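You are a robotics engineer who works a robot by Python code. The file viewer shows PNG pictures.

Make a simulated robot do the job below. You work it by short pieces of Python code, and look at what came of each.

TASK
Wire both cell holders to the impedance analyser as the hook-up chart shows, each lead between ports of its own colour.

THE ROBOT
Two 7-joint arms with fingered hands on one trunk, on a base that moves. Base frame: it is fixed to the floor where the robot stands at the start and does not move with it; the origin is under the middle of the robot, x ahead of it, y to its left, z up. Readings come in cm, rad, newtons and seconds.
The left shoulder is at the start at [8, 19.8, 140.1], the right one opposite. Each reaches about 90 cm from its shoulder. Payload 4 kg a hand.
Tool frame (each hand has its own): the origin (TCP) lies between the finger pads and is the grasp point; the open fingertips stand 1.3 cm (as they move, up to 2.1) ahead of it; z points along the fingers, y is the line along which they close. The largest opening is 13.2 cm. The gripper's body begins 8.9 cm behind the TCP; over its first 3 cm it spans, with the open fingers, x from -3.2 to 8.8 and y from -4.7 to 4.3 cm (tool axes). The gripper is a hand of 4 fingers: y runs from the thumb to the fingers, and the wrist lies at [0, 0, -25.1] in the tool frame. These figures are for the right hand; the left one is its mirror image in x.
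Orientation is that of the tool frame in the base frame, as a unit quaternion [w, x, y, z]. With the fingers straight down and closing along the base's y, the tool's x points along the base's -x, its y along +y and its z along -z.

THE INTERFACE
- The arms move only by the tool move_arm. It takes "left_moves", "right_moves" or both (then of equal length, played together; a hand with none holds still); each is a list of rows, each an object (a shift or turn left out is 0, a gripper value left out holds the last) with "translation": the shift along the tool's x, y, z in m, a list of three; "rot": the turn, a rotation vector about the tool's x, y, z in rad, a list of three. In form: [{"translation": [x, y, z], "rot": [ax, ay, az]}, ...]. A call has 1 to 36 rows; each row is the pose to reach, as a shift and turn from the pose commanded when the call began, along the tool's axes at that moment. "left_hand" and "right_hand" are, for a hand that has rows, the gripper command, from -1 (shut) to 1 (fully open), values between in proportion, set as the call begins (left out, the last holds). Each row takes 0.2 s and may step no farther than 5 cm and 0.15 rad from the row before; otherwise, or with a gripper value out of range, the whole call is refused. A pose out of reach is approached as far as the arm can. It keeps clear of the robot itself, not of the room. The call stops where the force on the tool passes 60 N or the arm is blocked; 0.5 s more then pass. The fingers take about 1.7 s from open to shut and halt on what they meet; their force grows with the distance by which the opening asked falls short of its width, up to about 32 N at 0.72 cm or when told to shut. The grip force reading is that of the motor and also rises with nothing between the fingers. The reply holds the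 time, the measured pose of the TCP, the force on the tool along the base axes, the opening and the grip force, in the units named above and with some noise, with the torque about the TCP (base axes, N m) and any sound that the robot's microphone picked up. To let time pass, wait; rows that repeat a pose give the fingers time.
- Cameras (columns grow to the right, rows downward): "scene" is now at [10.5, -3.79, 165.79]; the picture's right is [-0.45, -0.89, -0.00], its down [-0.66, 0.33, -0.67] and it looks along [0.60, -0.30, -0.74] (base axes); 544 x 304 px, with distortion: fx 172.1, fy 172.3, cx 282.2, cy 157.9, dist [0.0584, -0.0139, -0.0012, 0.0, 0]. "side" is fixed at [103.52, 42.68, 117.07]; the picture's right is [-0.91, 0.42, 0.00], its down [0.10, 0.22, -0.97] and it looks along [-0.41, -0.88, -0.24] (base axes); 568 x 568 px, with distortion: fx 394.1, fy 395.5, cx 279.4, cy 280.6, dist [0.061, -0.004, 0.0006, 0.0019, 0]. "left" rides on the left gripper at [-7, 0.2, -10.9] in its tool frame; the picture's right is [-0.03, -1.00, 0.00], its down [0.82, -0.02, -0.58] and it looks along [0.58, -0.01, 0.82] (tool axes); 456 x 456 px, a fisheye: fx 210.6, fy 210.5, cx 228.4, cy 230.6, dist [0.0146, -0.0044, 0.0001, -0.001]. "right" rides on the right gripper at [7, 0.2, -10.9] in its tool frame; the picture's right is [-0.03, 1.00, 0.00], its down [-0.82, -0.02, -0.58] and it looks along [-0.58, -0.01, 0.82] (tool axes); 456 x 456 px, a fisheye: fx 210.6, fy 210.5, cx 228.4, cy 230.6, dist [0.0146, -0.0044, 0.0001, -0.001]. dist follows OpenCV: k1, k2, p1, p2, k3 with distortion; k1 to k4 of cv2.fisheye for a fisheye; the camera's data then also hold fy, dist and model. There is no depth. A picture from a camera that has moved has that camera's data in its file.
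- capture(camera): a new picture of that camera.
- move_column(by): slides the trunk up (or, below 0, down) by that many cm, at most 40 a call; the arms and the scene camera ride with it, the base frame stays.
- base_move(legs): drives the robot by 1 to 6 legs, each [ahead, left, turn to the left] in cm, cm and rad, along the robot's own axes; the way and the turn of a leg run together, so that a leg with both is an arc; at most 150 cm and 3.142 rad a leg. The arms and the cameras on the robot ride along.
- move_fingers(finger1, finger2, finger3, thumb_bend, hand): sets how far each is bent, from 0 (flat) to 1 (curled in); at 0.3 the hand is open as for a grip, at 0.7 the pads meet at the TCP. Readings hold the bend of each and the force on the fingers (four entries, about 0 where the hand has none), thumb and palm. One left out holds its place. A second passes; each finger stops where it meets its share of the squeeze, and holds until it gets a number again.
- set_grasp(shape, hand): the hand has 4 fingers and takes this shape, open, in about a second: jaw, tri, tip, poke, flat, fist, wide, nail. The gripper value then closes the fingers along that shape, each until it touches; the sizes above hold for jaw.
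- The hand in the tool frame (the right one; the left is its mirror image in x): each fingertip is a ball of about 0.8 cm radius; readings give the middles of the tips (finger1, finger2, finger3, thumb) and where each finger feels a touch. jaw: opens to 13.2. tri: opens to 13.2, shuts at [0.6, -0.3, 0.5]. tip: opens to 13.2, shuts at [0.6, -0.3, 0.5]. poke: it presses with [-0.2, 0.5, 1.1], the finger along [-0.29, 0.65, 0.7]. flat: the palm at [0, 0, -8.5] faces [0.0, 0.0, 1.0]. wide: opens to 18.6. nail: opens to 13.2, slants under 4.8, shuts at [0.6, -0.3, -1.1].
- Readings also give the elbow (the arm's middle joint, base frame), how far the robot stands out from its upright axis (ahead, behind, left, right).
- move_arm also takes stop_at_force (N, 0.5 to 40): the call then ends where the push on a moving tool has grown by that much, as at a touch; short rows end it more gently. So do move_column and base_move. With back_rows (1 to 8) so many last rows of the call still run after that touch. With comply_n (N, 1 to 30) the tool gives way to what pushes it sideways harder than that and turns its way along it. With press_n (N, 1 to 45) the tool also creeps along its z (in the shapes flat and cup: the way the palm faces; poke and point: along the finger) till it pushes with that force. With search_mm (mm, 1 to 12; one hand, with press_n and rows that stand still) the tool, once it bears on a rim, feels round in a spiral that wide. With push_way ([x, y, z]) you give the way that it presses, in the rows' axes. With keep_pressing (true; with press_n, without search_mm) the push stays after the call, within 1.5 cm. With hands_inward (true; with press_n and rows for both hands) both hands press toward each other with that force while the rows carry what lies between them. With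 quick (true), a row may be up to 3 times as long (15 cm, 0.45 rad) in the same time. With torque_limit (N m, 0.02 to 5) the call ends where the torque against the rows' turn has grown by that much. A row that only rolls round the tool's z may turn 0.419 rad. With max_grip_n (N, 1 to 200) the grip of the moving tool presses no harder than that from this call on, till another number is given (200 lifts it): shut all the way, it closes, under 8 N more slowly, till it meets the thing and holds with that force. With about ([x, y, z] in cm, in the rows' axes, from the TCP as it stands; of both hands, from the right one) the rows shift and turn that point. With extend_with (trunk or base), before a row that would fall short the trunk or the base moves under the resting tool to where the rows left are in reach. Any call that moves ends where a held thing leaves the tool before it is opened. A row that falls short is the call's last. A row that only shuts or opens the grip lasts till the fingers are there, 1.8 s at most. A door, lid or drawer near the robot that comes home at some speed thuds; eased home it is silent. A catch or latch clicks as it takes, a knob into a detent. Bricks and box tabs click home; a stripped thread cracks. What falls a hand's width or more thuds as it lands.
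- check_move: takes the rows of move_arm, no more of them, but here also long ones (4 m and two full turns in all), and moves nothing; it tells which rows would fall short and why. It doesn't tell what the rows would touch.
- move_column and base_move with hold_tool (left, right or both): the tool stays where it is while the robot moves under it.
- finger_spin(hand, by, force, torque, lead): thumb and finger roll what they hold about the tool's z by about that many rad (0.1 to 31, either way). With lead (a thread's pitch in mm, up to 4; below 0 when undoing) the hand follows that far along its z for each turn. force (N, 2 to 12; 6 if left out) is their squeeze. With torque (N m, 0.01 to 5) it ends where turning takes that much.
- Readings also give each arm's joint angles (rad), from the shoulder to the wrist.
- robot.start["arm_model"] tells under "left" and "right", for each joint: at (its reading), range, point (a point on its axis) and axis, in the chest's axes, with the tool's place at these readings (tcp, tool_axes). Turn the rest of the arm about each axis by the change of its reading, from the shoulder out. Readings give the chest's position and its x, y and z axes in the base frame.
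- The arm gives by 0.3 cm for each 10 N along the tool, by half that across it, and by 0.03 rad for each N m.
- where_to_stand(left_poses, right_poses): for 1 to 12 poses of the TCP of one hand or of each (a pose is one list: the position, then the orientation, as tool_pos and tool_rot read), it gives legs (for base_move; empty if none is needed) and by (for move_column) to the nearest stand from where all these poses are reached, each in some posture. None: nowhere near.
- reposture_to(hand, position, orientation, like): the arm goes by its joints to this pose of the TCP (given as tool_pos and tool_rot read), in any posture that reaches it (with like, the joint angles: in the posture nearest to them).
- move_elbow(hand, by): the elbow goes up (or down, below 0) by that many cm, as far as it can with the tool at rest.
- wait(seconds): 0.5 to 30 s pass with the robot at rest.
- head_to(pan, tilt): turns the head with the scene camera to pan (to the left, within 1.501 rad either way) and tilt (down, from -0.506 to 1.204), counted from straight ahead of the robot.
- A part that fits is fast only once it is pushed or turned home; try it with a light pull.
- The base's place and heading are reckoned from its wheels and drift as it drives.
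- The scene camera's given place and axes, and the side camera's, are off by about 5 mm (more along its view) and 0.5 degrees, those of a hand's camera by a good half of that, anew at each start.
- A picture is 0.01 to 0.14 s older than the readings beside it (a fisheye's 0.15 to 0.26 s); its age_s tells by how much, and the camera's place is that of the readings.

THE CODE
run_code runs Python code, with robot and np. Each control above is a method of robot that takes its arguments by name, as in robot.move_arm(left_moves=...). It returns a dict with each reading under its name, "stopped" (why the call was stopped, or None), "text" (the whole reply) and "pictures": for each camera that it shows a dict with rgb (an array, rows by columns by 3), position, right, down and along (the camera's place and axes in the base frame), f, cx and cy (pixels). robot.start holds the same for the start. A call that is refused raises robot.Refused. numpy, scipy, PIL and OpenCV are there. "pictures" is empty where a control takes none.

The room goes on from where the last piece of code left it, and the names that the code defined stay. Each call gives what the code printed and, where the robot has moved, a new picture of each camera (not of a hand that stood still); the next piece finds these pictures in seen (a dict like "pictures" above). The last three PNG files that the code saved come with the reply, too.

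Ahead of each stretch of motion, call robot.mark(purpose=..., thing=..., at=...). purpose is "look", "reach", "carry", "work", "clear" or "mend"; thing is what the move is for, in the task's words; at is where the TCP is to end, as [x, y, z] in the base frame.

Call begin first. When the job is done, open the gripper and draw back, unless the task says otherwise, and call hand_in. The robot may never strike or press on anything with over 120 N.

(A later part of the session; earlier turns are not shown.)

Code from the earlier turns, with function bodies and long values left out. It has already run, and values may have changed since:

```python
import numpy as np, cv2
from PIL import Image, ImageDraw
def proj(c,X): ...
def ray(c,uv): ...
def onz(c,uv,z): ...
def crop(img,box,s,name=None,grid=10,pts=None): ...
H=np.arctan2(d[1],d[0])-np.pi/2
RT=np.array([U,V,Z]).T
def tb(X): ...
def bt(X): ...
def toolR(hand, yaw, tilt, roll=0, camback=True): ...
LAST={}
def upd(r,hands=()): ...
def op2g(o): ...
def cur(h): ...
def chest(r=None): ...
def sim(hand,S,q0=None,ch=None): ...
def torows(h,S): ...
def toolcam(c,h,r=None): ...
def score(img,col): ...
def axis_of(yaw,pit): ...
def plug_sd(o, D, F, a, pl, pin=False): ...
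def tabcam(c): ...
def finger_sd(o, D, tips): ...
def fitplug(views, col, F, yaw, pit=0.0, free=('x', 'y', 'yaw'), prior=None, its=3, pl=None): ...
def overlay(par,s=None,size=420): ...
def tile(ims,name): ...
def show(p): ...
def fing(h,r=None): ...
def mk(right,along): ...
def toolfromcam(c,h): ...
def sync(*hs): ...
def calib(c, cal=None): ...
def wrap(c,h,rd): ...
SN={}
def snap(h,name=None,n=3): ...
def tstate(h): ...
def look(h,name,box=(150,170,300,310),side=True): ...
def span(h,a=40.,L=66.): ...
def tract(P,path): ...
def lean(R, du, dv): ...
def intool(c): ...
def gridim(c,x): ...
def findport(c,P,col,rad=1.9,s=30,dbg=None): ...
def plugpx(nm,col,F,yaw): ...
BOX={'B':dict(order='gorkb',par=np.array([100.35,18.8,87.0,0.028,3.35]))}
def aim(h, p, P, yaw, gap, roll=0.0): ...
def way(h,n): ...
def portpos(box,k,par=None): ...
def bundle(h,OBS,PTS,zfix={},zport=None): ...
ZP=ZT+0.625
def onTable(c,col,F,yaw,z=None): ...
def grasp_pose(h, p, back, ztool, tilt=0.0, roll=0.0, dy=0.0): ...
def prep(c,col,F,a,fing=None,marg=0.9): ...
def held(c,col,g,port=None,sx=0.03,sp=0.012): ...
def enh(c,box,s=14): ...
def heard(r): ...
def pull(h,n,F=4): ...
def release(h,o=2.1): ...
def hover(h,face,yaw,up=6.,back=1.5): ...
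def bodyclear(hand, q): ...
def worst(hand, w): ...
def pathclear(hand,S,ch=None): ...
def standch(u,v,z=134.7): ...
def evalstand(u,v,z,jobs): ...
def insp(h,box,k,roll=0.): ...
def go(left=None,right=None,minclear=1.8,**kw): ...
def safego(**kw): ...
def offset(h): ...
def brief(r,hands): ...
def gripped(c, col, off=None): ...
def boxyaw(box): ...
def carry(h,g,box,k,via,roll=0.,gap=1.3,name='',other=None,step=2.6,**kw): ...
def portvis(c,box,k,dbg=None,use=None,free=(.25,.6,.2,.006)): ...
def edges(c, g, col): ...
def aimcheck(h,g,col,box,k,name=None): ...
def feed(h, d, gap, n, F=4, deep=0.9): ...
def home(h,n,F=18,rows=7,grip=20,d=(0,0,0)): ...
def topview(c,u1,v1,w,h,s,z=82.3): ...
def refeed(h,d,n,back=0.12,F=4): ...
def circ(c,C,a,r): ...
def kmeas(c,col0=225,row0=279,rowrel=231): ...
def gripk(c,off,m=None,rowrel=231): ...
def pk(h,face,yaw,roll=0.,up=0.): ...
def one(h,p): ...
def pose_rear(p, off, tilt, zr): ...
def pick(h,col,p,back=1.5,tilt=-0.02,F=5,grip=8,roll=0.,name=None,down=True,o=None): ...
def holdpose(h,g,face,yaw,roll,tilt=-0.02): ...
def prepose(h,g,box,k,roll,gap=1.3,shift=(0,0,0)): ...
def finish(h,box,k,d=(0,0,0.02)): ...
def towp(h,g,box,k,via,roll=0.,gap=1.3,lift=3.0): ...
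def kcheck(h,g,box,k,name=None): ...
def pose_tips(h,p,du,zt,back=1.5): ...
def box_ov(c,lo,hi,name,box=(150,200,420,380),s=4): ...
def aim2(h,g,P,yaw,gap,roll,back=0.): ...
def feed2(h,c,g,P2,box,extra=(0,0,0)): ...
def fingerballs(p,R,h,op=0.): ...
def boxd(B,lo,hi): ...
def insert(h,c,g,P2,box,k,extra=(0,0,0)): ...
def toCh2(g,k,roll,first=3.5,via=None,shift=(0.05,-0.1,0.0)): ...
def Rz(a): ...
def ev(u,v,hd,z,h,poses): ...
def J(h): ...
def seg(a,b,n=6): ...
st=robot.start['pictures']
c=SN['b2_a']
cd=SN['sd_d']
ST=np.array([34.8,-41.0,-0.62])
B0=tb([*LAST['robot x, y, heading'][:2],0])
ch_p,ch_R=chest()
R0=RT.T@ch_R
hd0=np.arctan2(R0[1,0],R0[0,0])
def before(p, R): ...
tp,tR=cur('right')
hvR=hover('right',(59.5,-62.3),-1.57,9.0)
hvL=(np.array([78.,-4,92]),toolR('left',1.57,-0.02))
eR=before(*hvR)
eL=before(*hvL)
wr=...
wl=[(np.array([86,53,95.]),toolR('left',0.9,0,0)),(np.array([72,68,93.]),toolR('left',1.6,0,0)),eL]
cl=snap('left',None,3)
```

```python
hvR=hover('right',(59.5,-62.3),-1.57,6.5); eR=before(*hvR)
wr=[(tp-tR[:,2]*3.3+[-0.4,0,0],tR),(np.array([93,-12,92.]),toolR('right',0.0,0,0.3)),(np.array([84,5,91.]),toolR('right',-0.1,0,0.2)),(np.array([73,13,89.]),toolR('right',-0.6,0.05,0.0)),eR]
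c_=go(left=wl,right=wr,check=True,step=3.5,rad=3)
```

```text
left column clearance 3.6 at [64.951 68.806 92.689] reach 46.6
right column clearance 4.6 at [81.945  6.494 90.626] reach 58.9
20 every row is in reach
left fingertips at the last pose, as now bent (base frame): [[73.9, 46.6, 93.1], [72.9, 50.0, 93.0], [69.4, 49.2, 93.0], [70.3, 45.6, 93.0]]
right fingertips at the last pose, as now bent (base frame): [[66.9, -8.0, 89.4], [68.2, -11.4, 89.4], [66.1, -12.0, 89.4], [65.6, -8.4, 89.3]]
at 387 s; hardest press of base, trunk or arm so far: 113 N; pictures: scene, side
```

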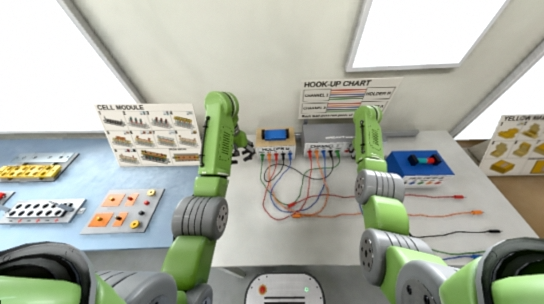

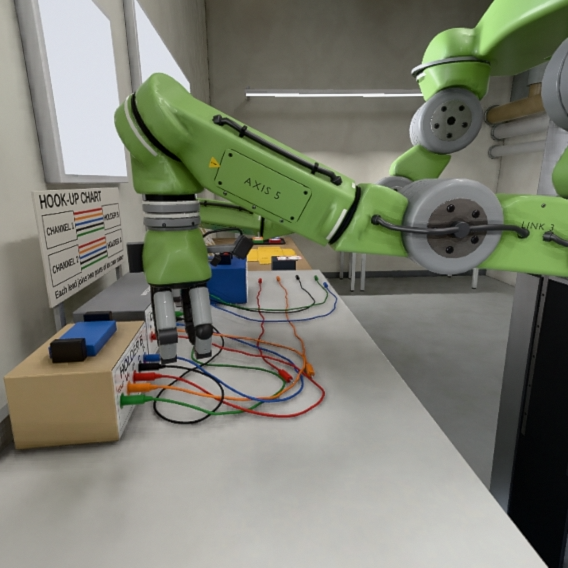

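```python
robot.mark(purpose="clear",thing="blue plug in channel 2",at=[float(x) for x in bt(cur('right')[0]+[0,1,3])])
tp,tR=release('right',2.0)
wr[0]=(tp-tR[:,2]*3.3+[-0.4,0,0],tR)
robot.mark(purpose="reach",thing="second green lead, right plug",at=[float(x) for x in bt(hvR[0])])
r=safego(left=wl,right=wr,step=3.3,rad=3,minclear=2.5)
print(r['stopped'],tb(LAST['left_elbow']),tb(LAST['right_elbow']))
if not r['stopped'] and bodyclear('right',LAST['right_joint angles'])>3 and bodyclear('left',LAST['left_joint angles'])>3:
    r=robot.base_move(legs=[[-1.0,-45,0],[3.5,-11.0,-0.62]]); upd(r); print(r['stopped']); print(r['text'][:900])
    x=LAST['robot x, y, heading']; R0=RT.T@chest()[1]; print(tb([x[0],x[1],0]),np.arctan2(R0[1,0],R0[0,0]),tb(chest()[0]))
```

```text
left column clearance 3.6 at [64.951 68.806 92.689] reach 47.0
right column clearance 4.6 at [81.232  7.013 90.497] reach 59.0
21 every row is in reach
left fingertips at the last pose, as now bent (base frame): [[73.9, 46.6, 93.1], [72.9, 50.0, 93.0], [69.4, 49.2, 93.0], [70.3, 45.6, 93.0]]
right fingertips at the last pose, as now bent (base frame): [[68.3, -7.7, 89.4], [69.2, -11.2, 89.3], [65.7, -12.1, 89.3], [64.8, -8.6, 89.3]]
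left t 393.5 pos [49.35 70.67 92.1 ] F [-0.1  0.2  0.3] open 2.12 grip 0.1 ff [0.1, 0.0, 0.0, 0.0, 0.1] clr 7.2 touch None
right t 393.5 pos [65.97 15.05 88.35] F [0.5 0.4 0.3] open 2.15 grip 0.1 ff [0.1, 0.0, 0.1, 0.1, 0.0] clr 8.0 touch None
None [ 44.815  42.463 106.98 ] [ 42.999  -4.517 106.74 ]
None
t: 398.1
left_tool_pos: [70.89, -31.75, 91.99]
left_tool_rot: [0.009, 0.83, 0.558, -0.01]
left_contact_force: [0.0, -0.2, 0.2]
left_ft_torque: [-0.02, 0.02, 0.01]
left_opening: 2.12
left_gripper_force: 0.1
left_shape: nail
left_bend: [0.69, 0.7, 0.69, 0.54]
left_finger forces: [0.0, 0.1, 0.1, 0.0, 0.1, 0.0]
left_fingertips: [[-1.82, 1.91, -1.09], [1.75, 1.75, -1.1], [1.82, -1.76, -1.11], [-1.94, -1.85, -0.97]]
left_joint angles: [1.426, -0.574, 1.599, 1.011, 1.908, 2.819, 1.089]
left_elbow: [44.66, -42.81, 106.88]
right_tool_pos: [33.14, -75.52, 88.3]
right_tool_rot: [-0.005, 0.829, 0.56, 0.01]
right_contact_force: [0.1, 0.0, 0.0]
right_ft_torque: [-0.02, 0.0, -0.02]
right_opening: 2.15
right_gripper_force: 0.1
right_shape: nail
right_bend: [0.7, 0.7, 0.7, 0.54]
right_finger forces: [0.1, 0.0, 0.0, 0.1, 0.0, 0.0]
right_fingertips: [[1.78, 1.8, -1.13], [-1.75, 1.74, -1.07], [-1.78, -1.78,
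[ 33.877 -40.081   0.   ] -0.6350811175135657 [ 34.161 -39.82  126.54 ]
at 398 s; hardest press of base, trunk or arm so far: 113 N; pictures: scene, right, left, side
```

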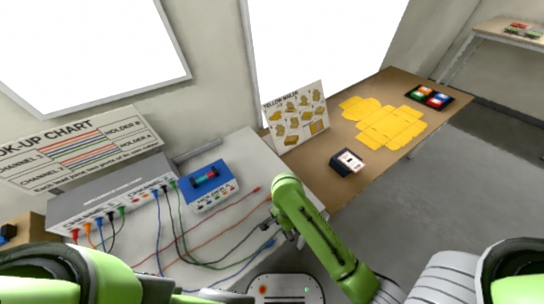

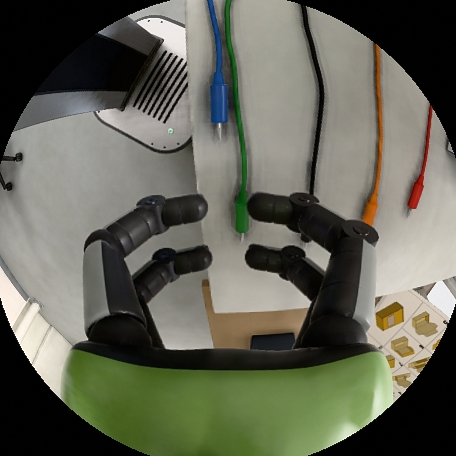

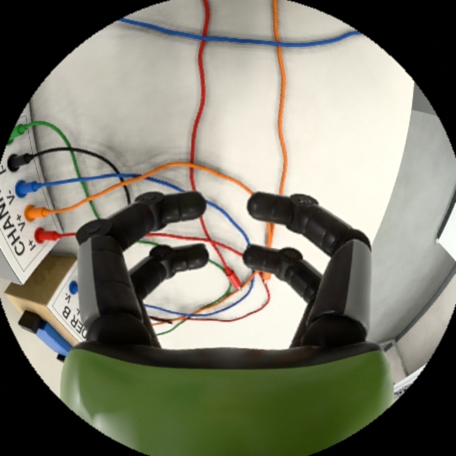

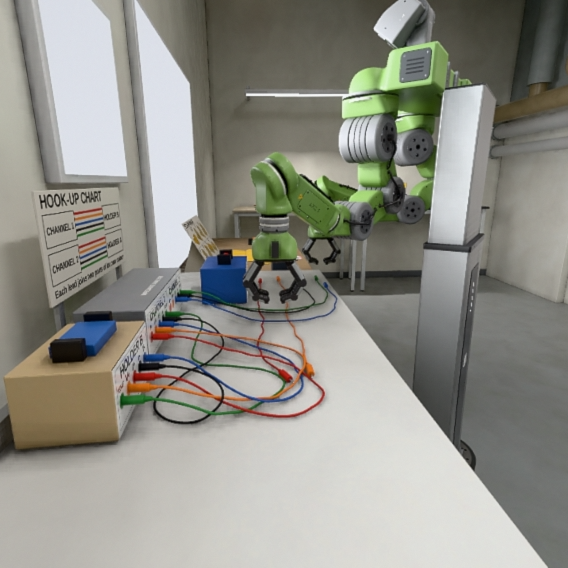

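```python
cR=snap('right','gr2_a',4); X=onz(cR,(242,231),ZP); print(X)
pr_=onTable(cR,'g',X[:2],-1.57)
tile([topview(cR,86,-42,30,34,26,82.4)],'b.png')
cs=snap('scene','sc_e',6)
I=Image.fromarray(np.clip(cs['rgb'],0,255).astype(np.uint8)).resize((544*8,304*8),Image.BICUBIC); d=ImageDraw.Draw(I)
for b,ks in(('A','kbgor'),('2','robkg'),('1','robkg')):
    for k in ks:
        x,y=(proj(cs,portpos(b,k))+0.5)*8; d.ellipse([x-3,y-3,x+3,y+3],fill=(255,0,255))
tile([np.array(I.crop((110*8,150*8,250*8,225*8)))],'c.png'); tile(overlay(pr_),'a.png')
cL=snap('left','l_b',4); print(proj(cL,portpos('1','r')),proj(cL,portpos('1','o')),proj(cL,portpos('1','b')))
```

```text
[ 59.548 -62.704  82.625]
plug face [ 59.471 -62.5    82.625] yaw -1.601 rms 0.083
[ 42.769 240.865] [ 33.052 219.002] [ 23.982 194.952]
at 398 s; hardest press of base, trunk or arm so far: 113 N; pictures: b.png, c.png, a.png
```

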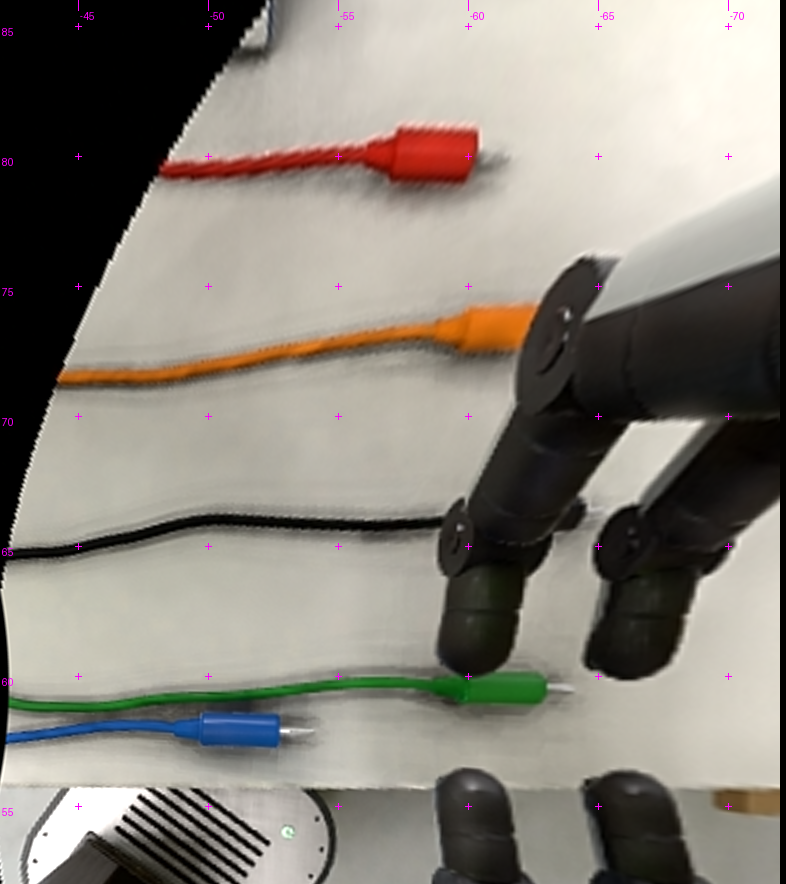

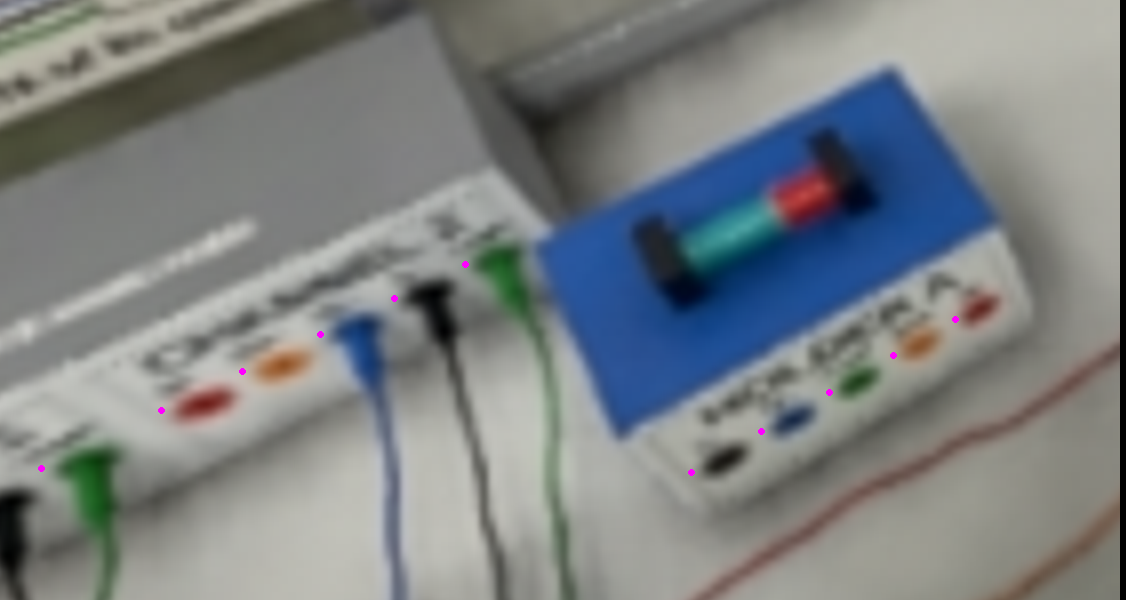

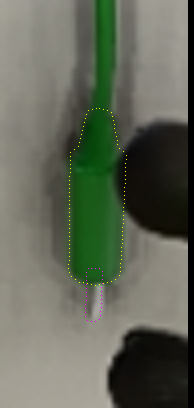

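```python
def blob(c,px,col,rad=3.2):
    im=c['rgb'].astype(float); x0,y0=int(round(px[0])),int(round(px[1])); R_=int(rad+2)
    yy,xx=np.mgrid[y0-R_:y0+R_+1,x0-R_:x0+R_+1]; p=im[yy,xx]; px=np.array(px,float)
    r,g,b=p[...,0],p[...,1],p[...,2]; s=(r+g+b)/3+1
    w={'r':(r-g)/s,'o':(r-b)/s,'b':(b-r)/s,'g':(g-(r+b)/2)/s*2}[col]; w=np.clip(w-0.35*w.max(),0,None)
    for _ in range(4):
        m=w*(np.hypot(xx-px[0],yy-px[1])<rad); px=np.array([(m*xx).sum(),(m*yy).sum()])/m.sum()
    return px
def cmp(c,items,off):
    out={}
    for b,k in items:
        P=portpos(b,k); q=blob(c,proj(c,P+np.array(off)),k); X=onz(c,q,86.73); out[b+k]=X-P; print(b,k,q,X-P)
    return out
new=cmp(cs,[('A','b'),('A','g'),('A','o'),('A','r'),('2','r'),('2','o')],(0,-1.5,0))
print('old'); old=cmp(SN['sc_c'],[('A','g'),('A','o'),('A','r')],(0,0,0))
print('old2'); old=cmp(SN['sc_d'],[('A','b'),('A','g'),('A','o'),('A','r')],(0,0,0))
print([k for k in SN])
def ovp(c,items,box,s=8,off=(0,0,0)):
    I=Image.fromarray(np.clip(c['rgb']*1.2,0,255).astype(np.uint8)); I=I.resize((I.width*s,I.height*s),Image.BICUBIC); d=ImageDraw.Draw(I)
    for b,k in items:
        Q=circ(c,portpos(b,k)+np.array(off),np.array([1.,0,0]),1.09); d.line([tuple((q+0.5)*s) for q in Q],fill=(255,0,255))
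    return np.array(I.crop([b*s for b in box]))
tile([ovp(cL,[('1',k) for k in 'robkg'],(0,110,90,260),6),ovp(cL,[('1',k) for k in 'robkg'],(0,110,90,260),6,(0,-1,0))],'a.png')
```

```text
A b [208.661 202.006] [-0.34  -1.437  0.01 ]
A g [216.764 197.247] [-0.31 -1.38  0.01]
A o [224.465 192.592] [-0.226 -1.318  0.01 ]
A r [231.95 188.18] [-0.189 -1.276  0.01 ]
2 r [135.103 200.027] [-0.85  -1.649 -0.002]
2 o [144.761 195.23 ] [-0.797 -1.561 -0.002]
old
A g [420.892 182.237] [ 0.96  -0.592  0.01 ]
A o [429.424 182.143] [ 1.03  -0.631  0.01 ]
A r [438.214 182.074] [ 1.087 -0.751  0.01 ]
old2
A b [411.634 182.648] [ 0.944 -0.536  0.01 ]
A g [420.262 182.493] [ 1.044 -0.663  0.01 ]
A o [428.809 182.41 ] [ 1.108 -0.723  0.01 ]
A r [437.351 182.432] [ 1.12  -0.738  0.01 ]
['l1', 'l2', 'r1', 'r2', 'l3', 'l4', 'l5', 'l6', 'l7', 'l8', 'l9', 'l10', 's10', 'l11', 's11', 'l12', 'l13', 'l14', 'r14', 'r15', 'l16', 'r16', 'l17', 'l18', 'l19', 'l20', 'l21', 'l22', 'l23', 'l24', 'r25', 'r26', 'r27', 'r28', 'r29', 'r30', 'r31', 'r32', 'r33', 'r34', 'r35', 'r36', 'r37', 'l37', 's38', 'r39', 'l39', 'r40', 'l41', 'l42', 'l43', 'sc_a', 'sd_a', 'l_a', 'gk1', 'k_a', 'sc_b', 'sd_b', 'bl_a', 'bl_b', 'br_a', 'bl_c', 'br_c', 'bl_d', 'br_d', 'gl_a', 'kr_a', 'gk2', 'gr_a', 'sc_c', 'sd_c', 'g2_a', 'g2_b', 'sd_f', 'g2_c', 'k2_a', 'gk3', 'b2_a', 'sc_d', 'sd_d', 'gr2_a', 'sc_e', 'l_b']
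at 398 s; hardest press of base, trunk or arm so far: 113 N; pictures: a.png
```

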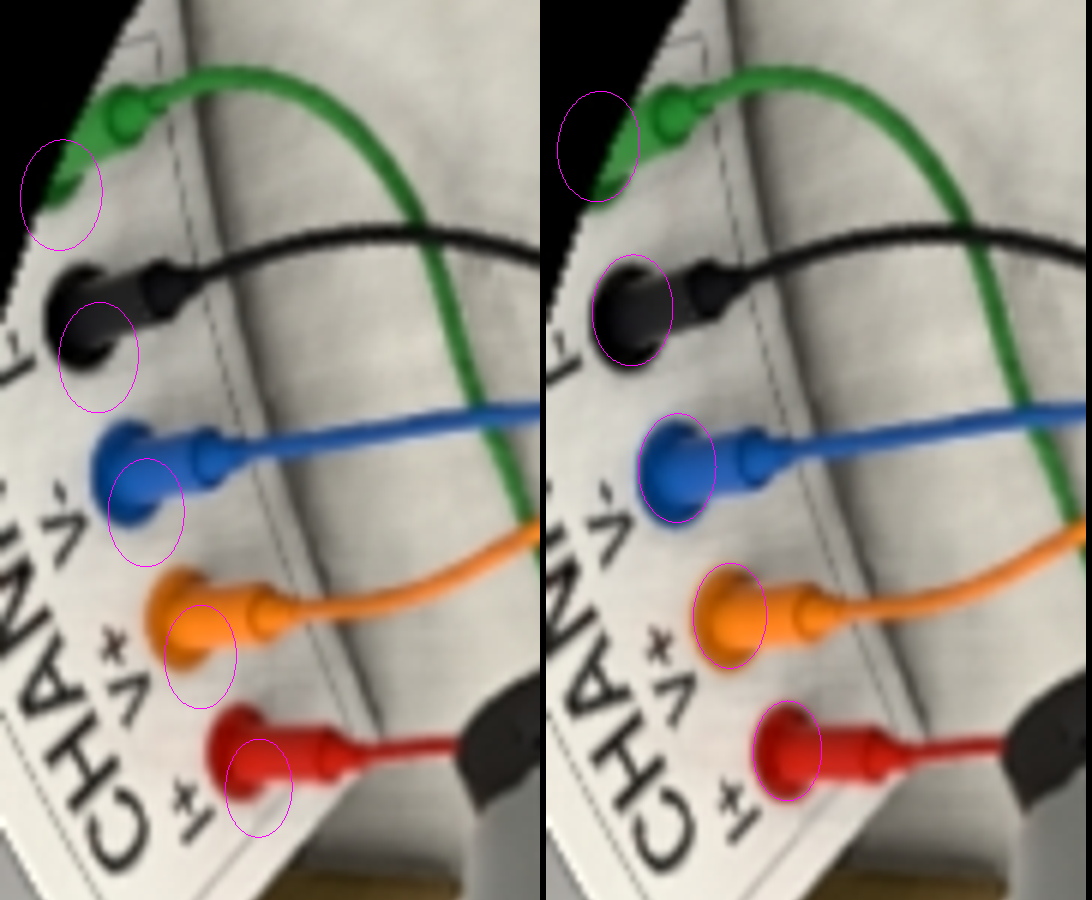

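```python
BOX['1']['par'][:2]+=[0.1,-0.95]; BOX['A']['par'][:2]+=[0.2,-0.7]
gg3=pick('right','g',pr_,name="second green lead, right plug")
print(tb(LAST['right_elbow']))
```

```text
right t 400.5 pos [ 59.8  -59.21  81.77] F [0.3 0.4 4.7] open 2.11 grip 0.0 ff [0.0, 2.0, 2.4, 0.1, 0.1] clr 7.8 touch [None, [-2.1, 1.54, -0.42], [-1.97, -1.61, -0.42], None]
right t 402.4 pos [ 59.81 -59.24  81.76] F [-0.5  0.1  3. ] open 0.35 grip 7.6 ff [0.4, 7.1, 8.6, 0.0, 0.6] clr 7.8 touch [[1.82, 0.65, -0.28], [-1.89, 0.66, -1.15], [-1.85, -0.84, -1.03], [1.9, -0.82, -0.32]]
offset 0.23 tips [[1.89, 0.67, -1.12], [-1.76, 1.23, -1.19], [-1.79, -1.16, -1.22], [1.77, -0.81, -1.14]] tool [ 59.792 -59.298  81.641]
gripped face [-3.446  0.087 -0.993] axis [-0.998  0.059 -0.022] rms 0.146
[ 29.224 -60.518 102.97 ]
at 402 s; hardest press of base, trunk or arm so far: 113 N; pictures: scene, right, side, a.png
```

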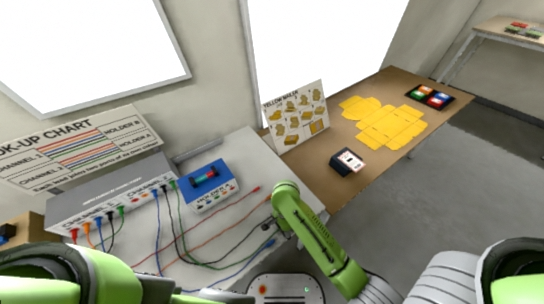

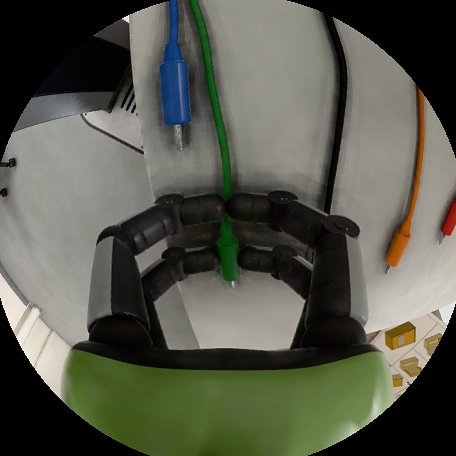

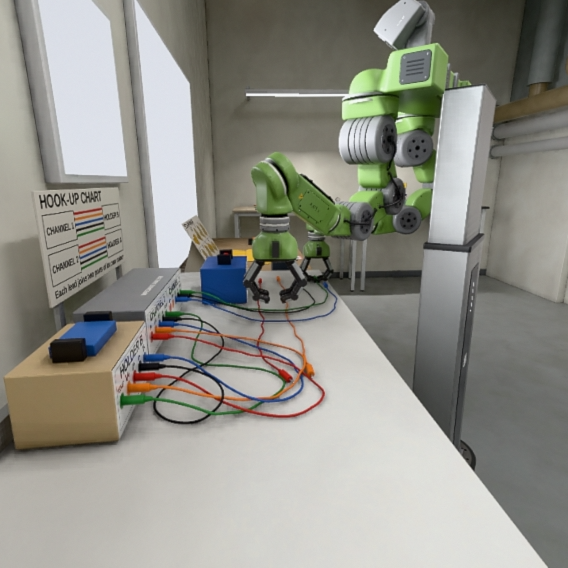

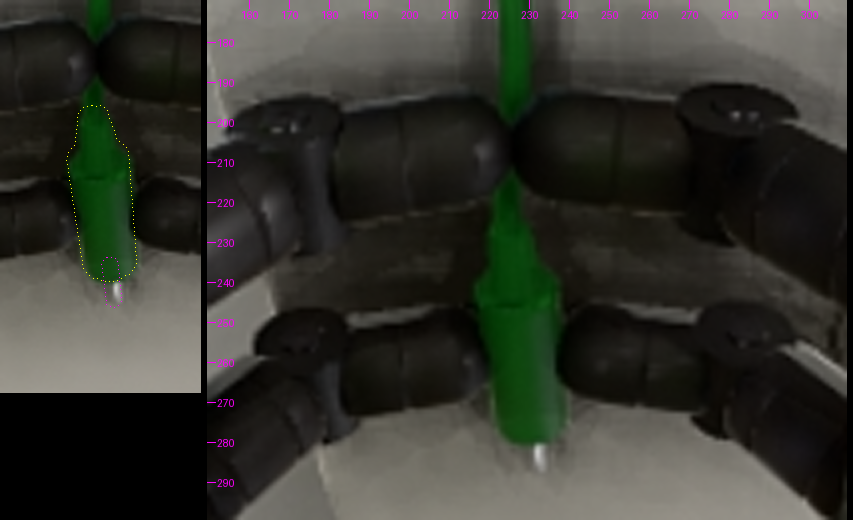

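```python
def toA(g,k,roll,via,gap=1.35,first=3.2):
    sync('right'); tp,tR=cur('right'); yaw=boxyaw('A'); T=aim2('right',g,portpos('A',k),yaw,gap,roll)
    return ([(tp+[0.3,0,first],tR)] if first else [])+via+[(T[0]+[-1.6,-1.0,1.0],T[1]),(T[0]+[0,0.0,0.25],T[1])]
wr=toA(gg3,'g',0.0,[(np.array([66.5,-59,87.5]),toolR('right',-1.25,0,0)),(np.array([73,-52,88.5]),toolR('right',-0.55,0,0))],gap=2.5)
robot.mark(purpose="carry",thing="second green lead to Holder A's green port",at=[float(x) for x in bt(wr[-1][0])])
r=safego(right=wr,step=2.6,rad=2.5,hold=3,minclear=2.5); print(offset('right'))
cR=snap('right','Ag_a',5)
tile([ovp(cR,[('A',k) for k in 'kbgor'],(130,250,330,350),5)],'b.png')
for k in 'kbgor':
    f=findport(cR,portpos('A',k),k); print(k,None if f is None else (f['X']-portpos('A',k),round(f['cover'],2),round(f['r'],3)))
```

```text
right column clearance 7.7 at [ 59.792 -59.298  81.641] reach 54.0
16 every row is in reach
right fingertips at the last pose, as now bent (base frame): [[54.7, -66.2, 87.0], [58.2, -67.2, 87.1], [57.2, -69.4, 87.1], [54.1, -67.5, 87.0]]
right t 406.3 pos [ 76.83 -42.7   85.81] F [-0.4  0.  -1.4] open 0.33 grip 8.0 ff [0.0, 6.2, 6.6, 0.0, 0.1] clr 10.3 touch [None, [-1.89, 0.62, -1.12], [-1.81, -0.6, -1.04], None]
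0.1
k (array([ 0.   ,  0.665, -0.289]), 0.43, np.float64(1.032))
b (array([ 0.   , -0.476,  0.064]), 1.0, np.float64(1.107))
g (array([ 0.   , -0.504,  0.048]), 1.0, np.float64(1.11))
o (array([ 0.   , -0.533,  0.012]), 1.0, np.float64(1.119))
r (array([ 0.   , -0.545,  0.022]), 0.4, np.float64(1.311))
at 406 s; hardest press of base, trunk or arm so far: 113 N; pictures: scene, right, side, b.png
```

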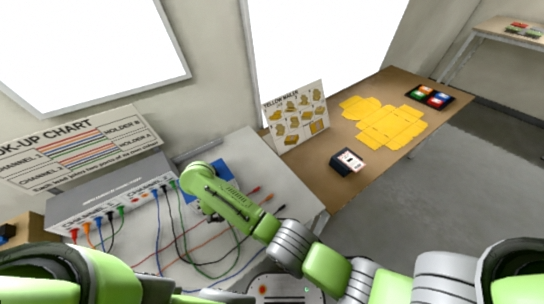

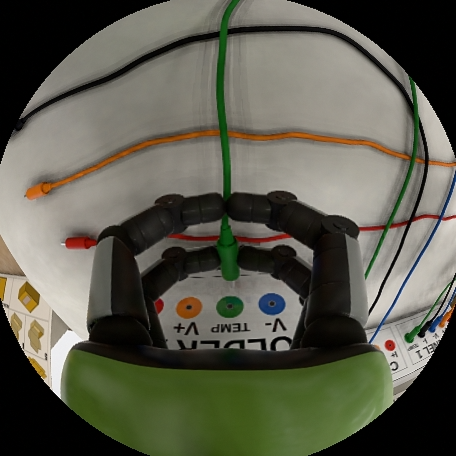

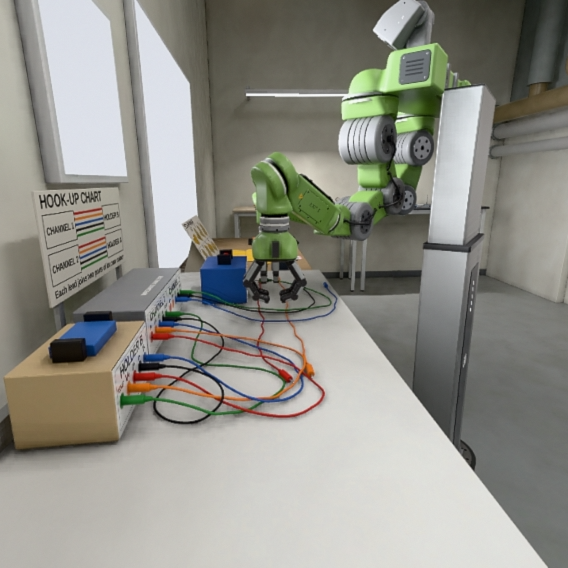

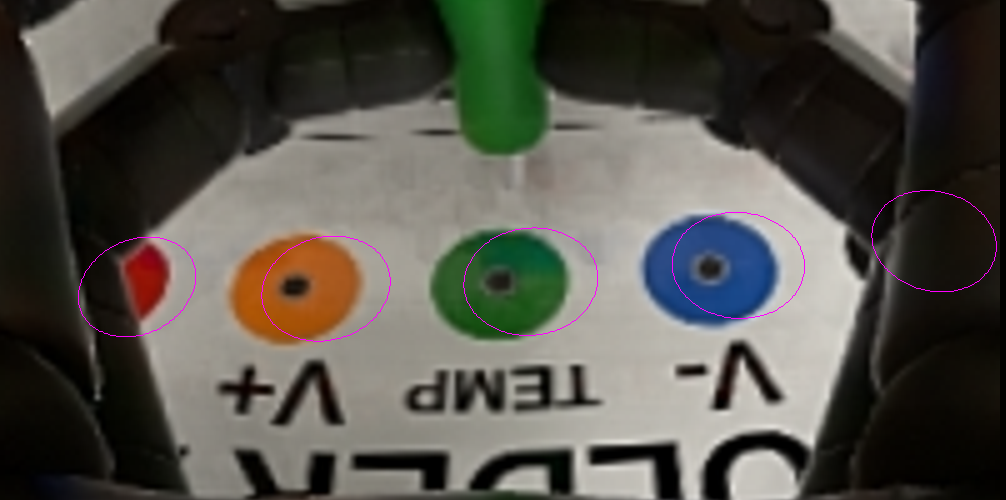

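```python
BOX['A']['par']=np.array([84.1,-43.2,86.74,0.008,3.4])
sync('right'); T=aim2('right',gg3,portpos('A','g'),0.008,1.2,0.0)
r=safego(right=[(T[0]+[0,0,0.15],T[1])],step=0.6,hold=3)
cR,PR_,hr=aimcheck('right',gg3,'g','A','g')
```

```text
4 every row is in reach
right fingertips at the last pose, as now bent (base frame): [[55.7, -67.2, 87.1], [59.2, -68.1, 87.1], [58.3, -70.3, 87.0], [55.1, -68.4, 87.1]]
right t 407.8 pos [ 78.24 -42.9   85.84] F [-0.9 -0.5  0. ] open 0.33 grip 7.6 ff [0.0, 6.1, 6.6, 0.0, 0.0] clr 10.5 touch [None, [-1.91, 0.63, -1.12], [-1.77, -0.6, -1.12], None]
ports seen [('b', 1.0, 1.098), ('g', 0.97, 1.104), ('o', 1.0, 1.111)] shift [-0.009 -0.107 -0.029 -0.009] chi2 7.6
held face [-3.472  0.102 -0.951] axis [-0.998  0.06   0.007] rms 0.136 tip [ 82.988 -43.228  86.711]
port [ 84.091 -43.307  86.711] tip-port (as gripped) [-1.128  0.062  0.081] (refit) [-1.103  0.079 -0.001] px: gripped [231.703 287.043] refit [231.932 286.402] hole [231.762 295.745]
at 408 s; hardest press of base, trunk or arm so far: 113 N; pictures: scene, right, side, a.png
```

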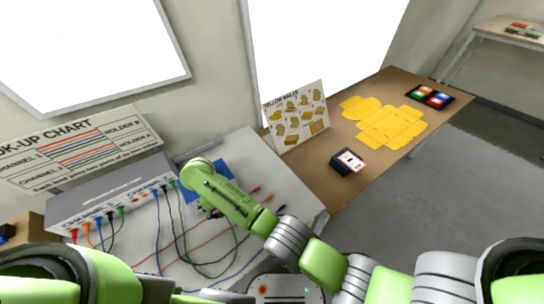

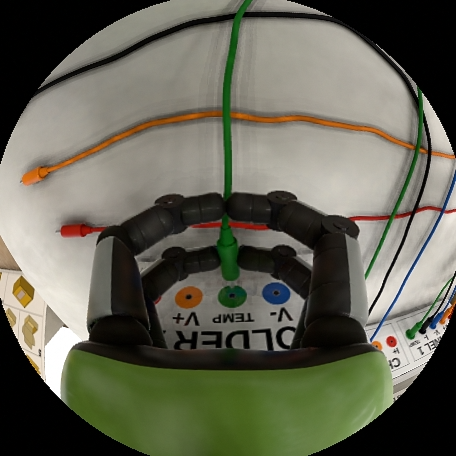

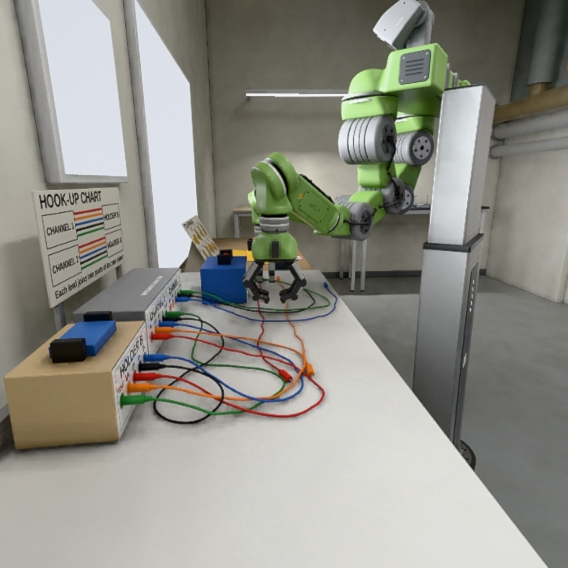

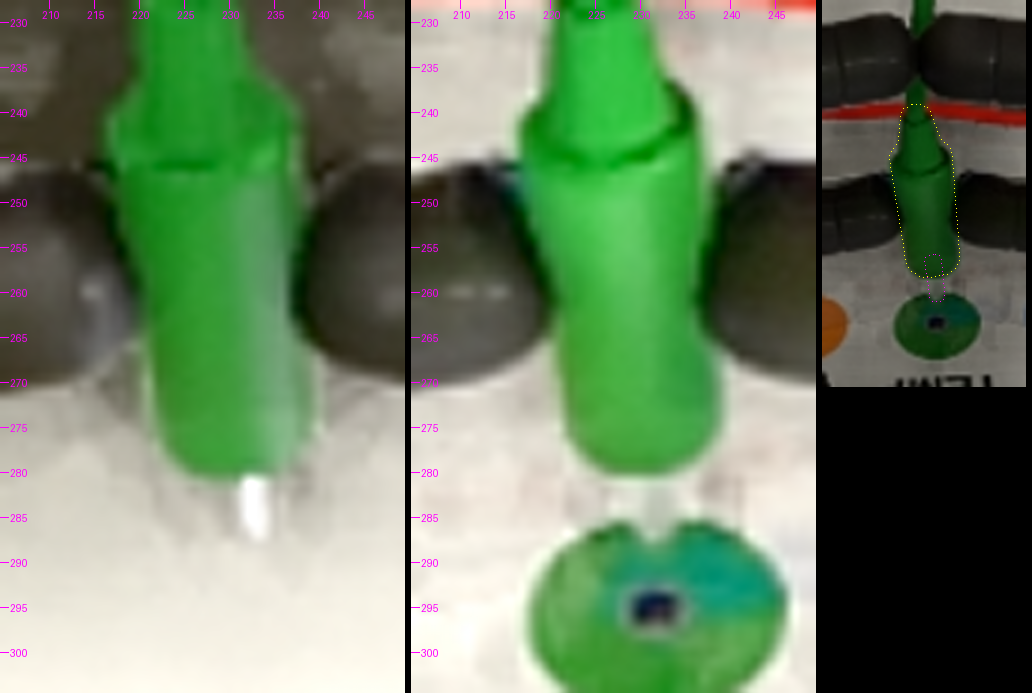

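```python
BOX['A']['par'][3]=-0.005; BOX['A']['par'][1]=-43.28
ok=insert('right',cR,gg3,PR_,'A','g',(0,0.0,0.0))
```

```text
d [-0.    -0.057  0.069] gap 0.9780447753360734
right t 411.0 pos [ 79.72 -42.92  85.94] F [ 2.5 -0.4  0.6] open 0.27 grip 8.3 ff [0.0, 6.0, 7.8, 0.1, 0.0] clr 11.1 touch [None, [-1.84, 0.57, -1.1], [-1.78, -0.71, -1.11], None]
STOPPED stopped in row 6 (right hand): the force on the tool changed by as much as was asked; the 
went [1.509 0.16  0.016] past the expected touch 0.53
past 0.53 tip px [231.703 287.043] hole px [228.376 282.758]
right t 412.7 pos [ 80.59 -42.98  85.86] F [-15.6  -0.2   0.5] open 0.22 grip 19.8 ff [0.0, 15.6, 17.7, 0.0, 0.0] clr 11.6 touch [None, [-1.98, 0.51, -1.25], [-1.85, -0.73, -1.21], None]
  > heard: snap
pressed in 0.98 [ 0.977 -0.005 -0.015] ['heard: snap']
right t 414.0 pos [ 80.29 -43.01  85.97] F [ 6.3  0.1 -2.1] open 0.24 grip 19.6 ff [0.0, 14.5, 16.5, 0.1, 0.0] clr 11.4 touch [None, [-1.85, 0.61, -1.13], [-1.77, -0.77, -1.18], None]
pull moved -0.27 []
OK
at 414 s; hardest press of base, trunk or arm so far: 113 N; pictures: scene, right, side, b.png, c.png
```

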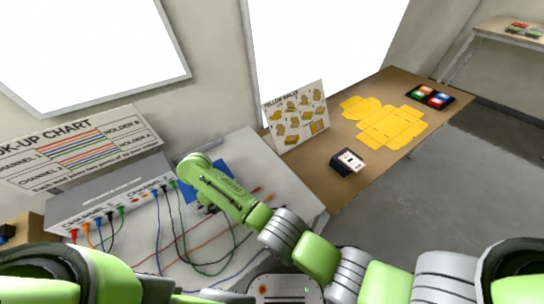

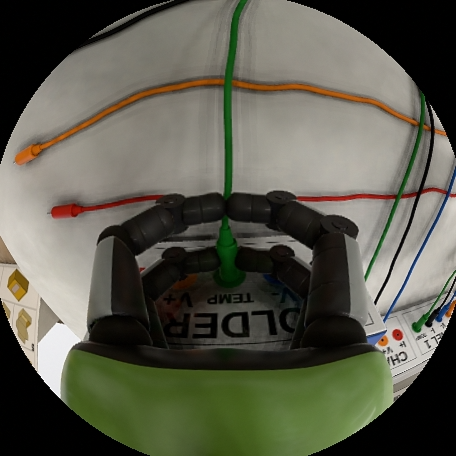

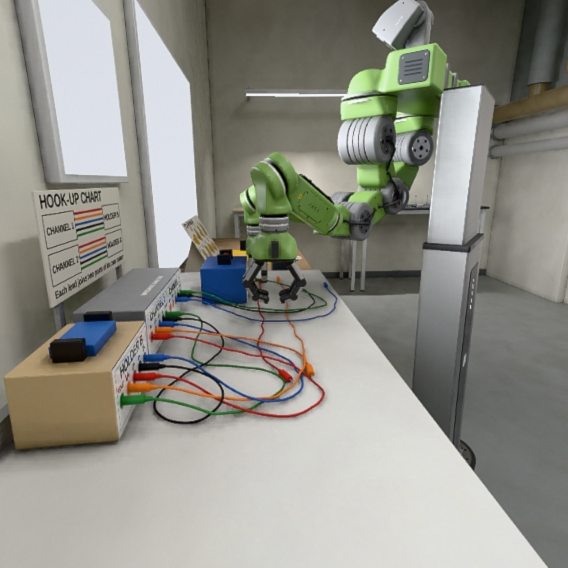

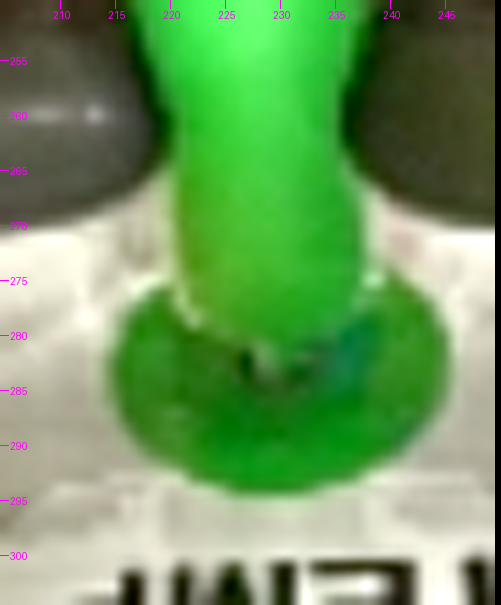

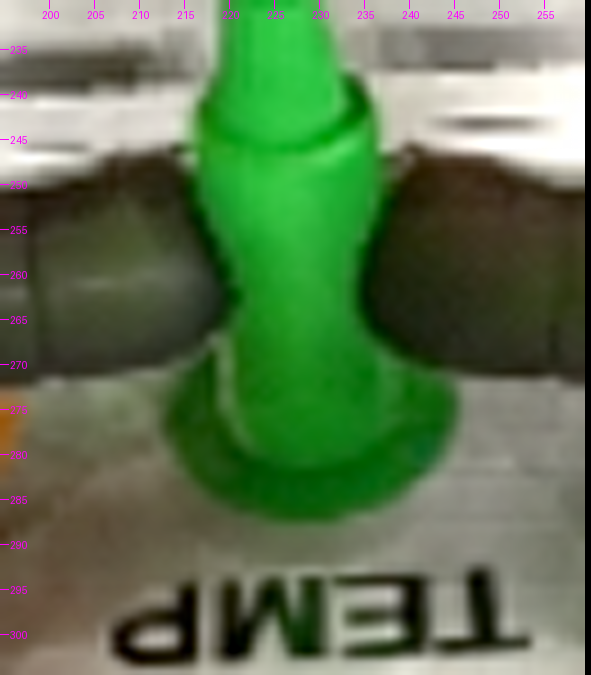

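```python
robot.mark(purpose="clear",thing="green plug in Holder A",at=[float(x) for x in bt(cur('right')[0]+[0,0,3])])
tp,tR=release('right',2.0)
hv=hover('right',(57.9,-52.4),-1.62,5.5)
wr=[(tp+[-0.5,0,3.0],tR),(np.array([71,-48,89.]),toolR('right',-0.65,0,0)),(np.array([62,-50,88.]),toolR('right',-1.4,0,0)),hv]
robot.mark(purpose="reach",thing="second blue lead, right plug",at=[float(x) for x in bt(hv[0])])
r=safego(right=wr,step=2.8,rad=2.0,hold=3,minclear=2.5)
cR=snap('right','br2_a',4); pr_=onTable(cR,'b',(57.9,-52.4),-1.62)
tile(overlay(pr_),'a.png'); tile([topview(cR,70,-38,22,18,38,82.3)],'b.png')
```

```text
right column clearance 9.7 at [ 70.2   -48.178  88.911] reach 57.0
16 every row is in reach
right fingertips at the last pose, as now bent (base frame): [[38.5, -65.7, 88.5], [37.1, -69.1, 88.3], [33.7, -67.5, 88.4], [35.3, -64.2, 88.5]]
right t 420.0 pos [ 57.71 -48.9   87.48] F [-0.6 -0.3  0.3] open 2.07 grip 0.0 ff [0.1, 0.0, 0.1, 0.0, 0.0] clr 10.6 touch None
plug face [ 57.661 -52.871  82.625] yaw -1.594 rms 0.071
at 420 s; hardest press of base, trunk or arm so far: 113 N; pictures: scene, right, side, a.png, b.png
```

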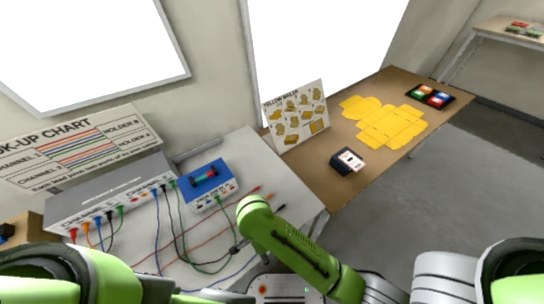

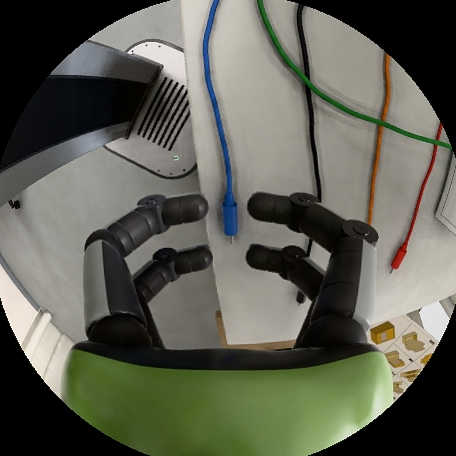

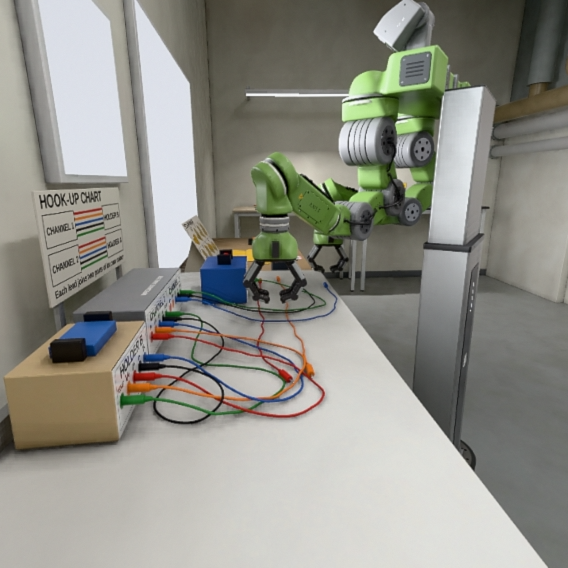

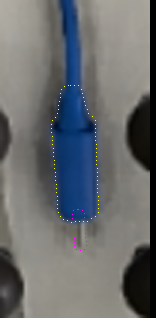

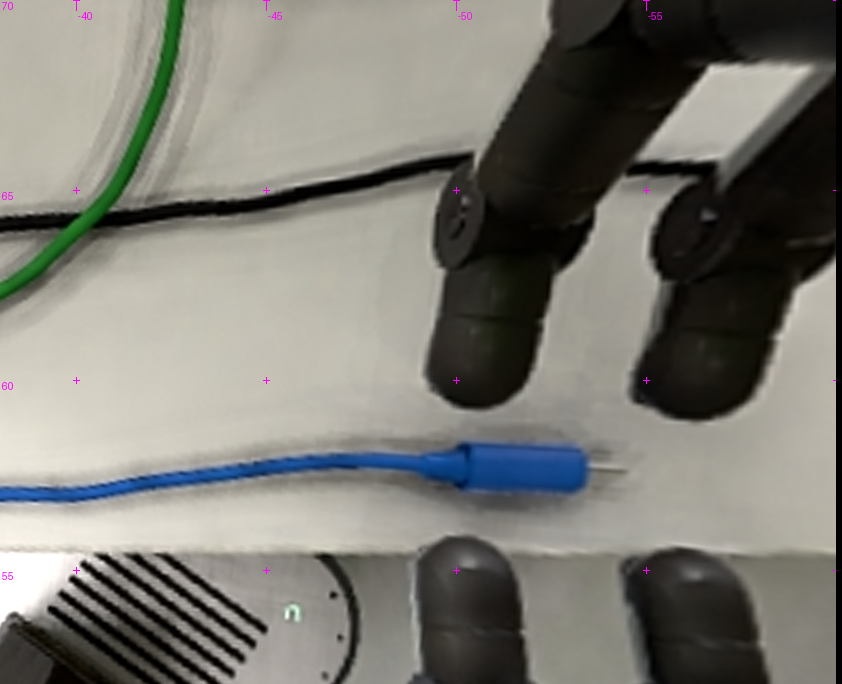

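```python
gb3=pick('right','b',pr_,name="second blue lead, right plug",o=1.7)
```

```text
right t 422.4 pos [ 57.89 -49.38  81.57] F [-1.6  0.   5.6] open 1.67 grip 0.0 ff [0.1, 2.2, 2.7, 0.1, 1.0] clr 10.3 touch [None, [-1.84, 1.42, -0.43], [-1.97, -1.56, -0.38], [1.56, -1.41, -0.32]]
right t 424.2 pos [ 57.9  -49.42  81.52] F [-1.8 -0.5  6. ] open 0.41 grip 7.7 ff [2.1, 5.7, 6.9, 0.0, 2.1] clr 10.2 touch [[1.85, 0.68, -0.35], [-1.94, 0.62, -1.14], [-1.81, -0.86, -0.98], [1.84, -0.65, -0.29]]
offset 0.28 tips [[1.83, 0.6, -1.08], [-1.7, 1.11, -1.2], [-1.82, -1.27, -1.2], [1.9, -0.86, -1.14]] tool [ 57.76  -49.511  81.669]
gripped face [-3.373 -0.035 -0.959] axis [-0.999  0.047 -0.022] rms 0.123
at 424 s; hardest press of base, trunk or arm so far: 113 N; pictures: scene, right, side, a.png
```

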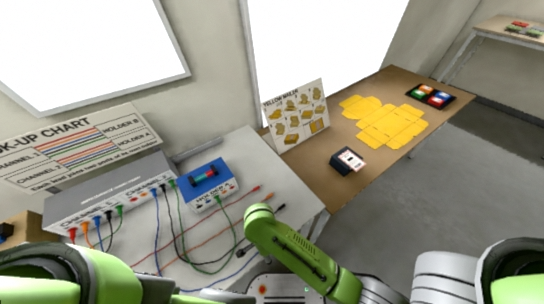

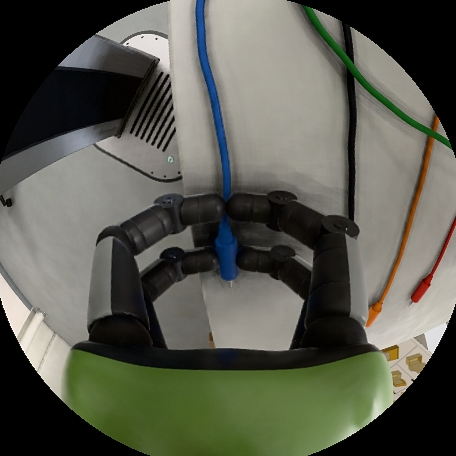

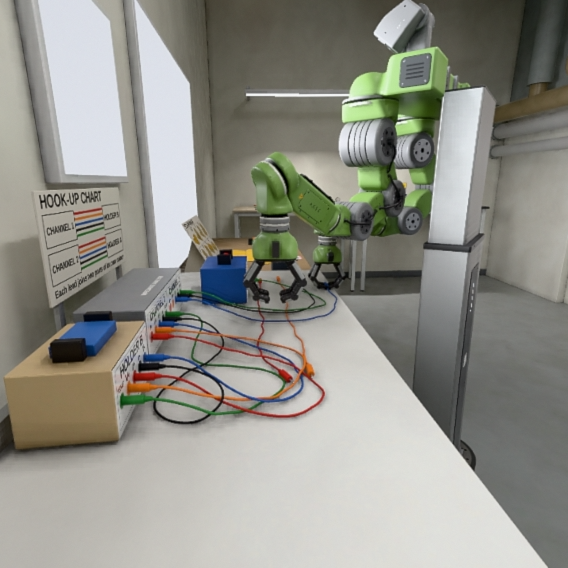

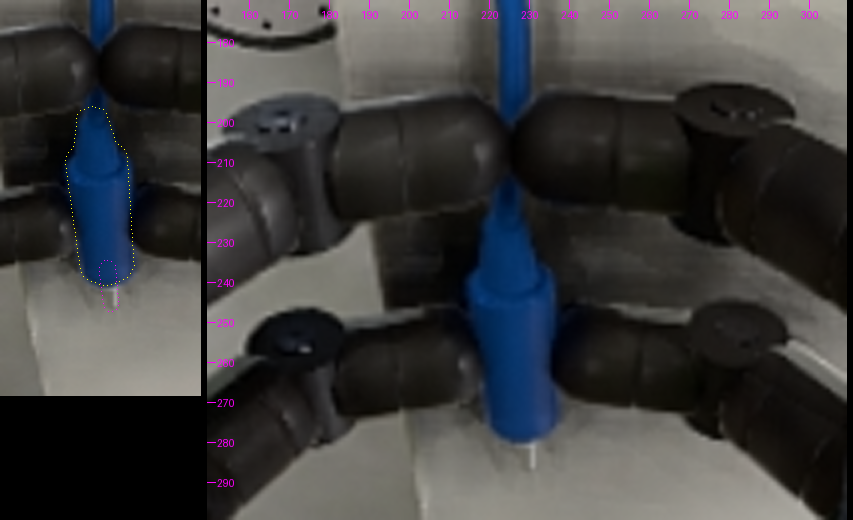

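```python
def toA(g,k,roll,via,gap=1.35,first=3.2):
    sync('right'); tp,tR=cur('right'); yaw=boxyaw('A'); T=aim2('right',g,portpos('A',k),yaw,gap,roll)
    return ([(tp+[0.3,0,first],tR)] if first else [])+via+[(T[0]+[-1.3,0.0,1.6],T[1]),(T[0]+[0,0.0,0.25],T[1])]
wr=toA(gb3,'b',0.25,[(np.array([64,-50,87.7]),toolR('right',-1.2,0,0)),(np.array([72.5,-44.5,89.5]),toolR('right',-0.45,0,0.12))])
robot.mark(purpose="carry",thing="second blue lead to Holder A's blue port",at=[float(x) for x in bt(wr[-1][0])])
r=safego(right=wr,step=2.5,rad=2.0,hold=3,minclear=2.5); print(offset('right'))
cR,PR_,hr=aimcheck('right',gb3,'b','A','b')
```

```text
right column clearance 9.7 at [ 63.588 -49.915  87.485] reach 58.7
17 every row is in reach
right fingertips at the last pose, as now bent (base frame): [[57.0, -64.2, 86.7], [60.5, -65.2, 86.7], [59.5, -67.3, 87.3], [56.3, -65.3, 87.1]]
right t 428.3 pos [ 78.18 -40.25  85.84] F [-0.6 -0.   0.2] open 0.37 grip 8.2 ff [0.0, 5.2, 5.6, 0.0, 0.0] clr 11.3 touch [None, [-1.91, 0.59, -1.11], [-1.82, -0.71, -1.09], None]
0.2
ports seen [('k', 1.0, 1.099), ('b', 1.0, 1.098)] shift [-0.049  0.077  0.069 -0.002] chi2 0.6
held face [-3.392 -0.028 -0.985] axis [-0.999  0.043  0.001] rms 0.105 tip [ 82.955 -40.196  86.778]
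port [ 84.075 -39.803  86.809] tip-port (as gripped) [-1.139 -0.391 -0.025] (refit) [-1.12  -0.392 -0.031] px: gripped [229.763 286.087] refit [229.789 286.198] hole [235.9   296.776]
at 428 s; hardest press of base, trunk or arm so far: 113 N; pictures: scene, right, side, a.png
```

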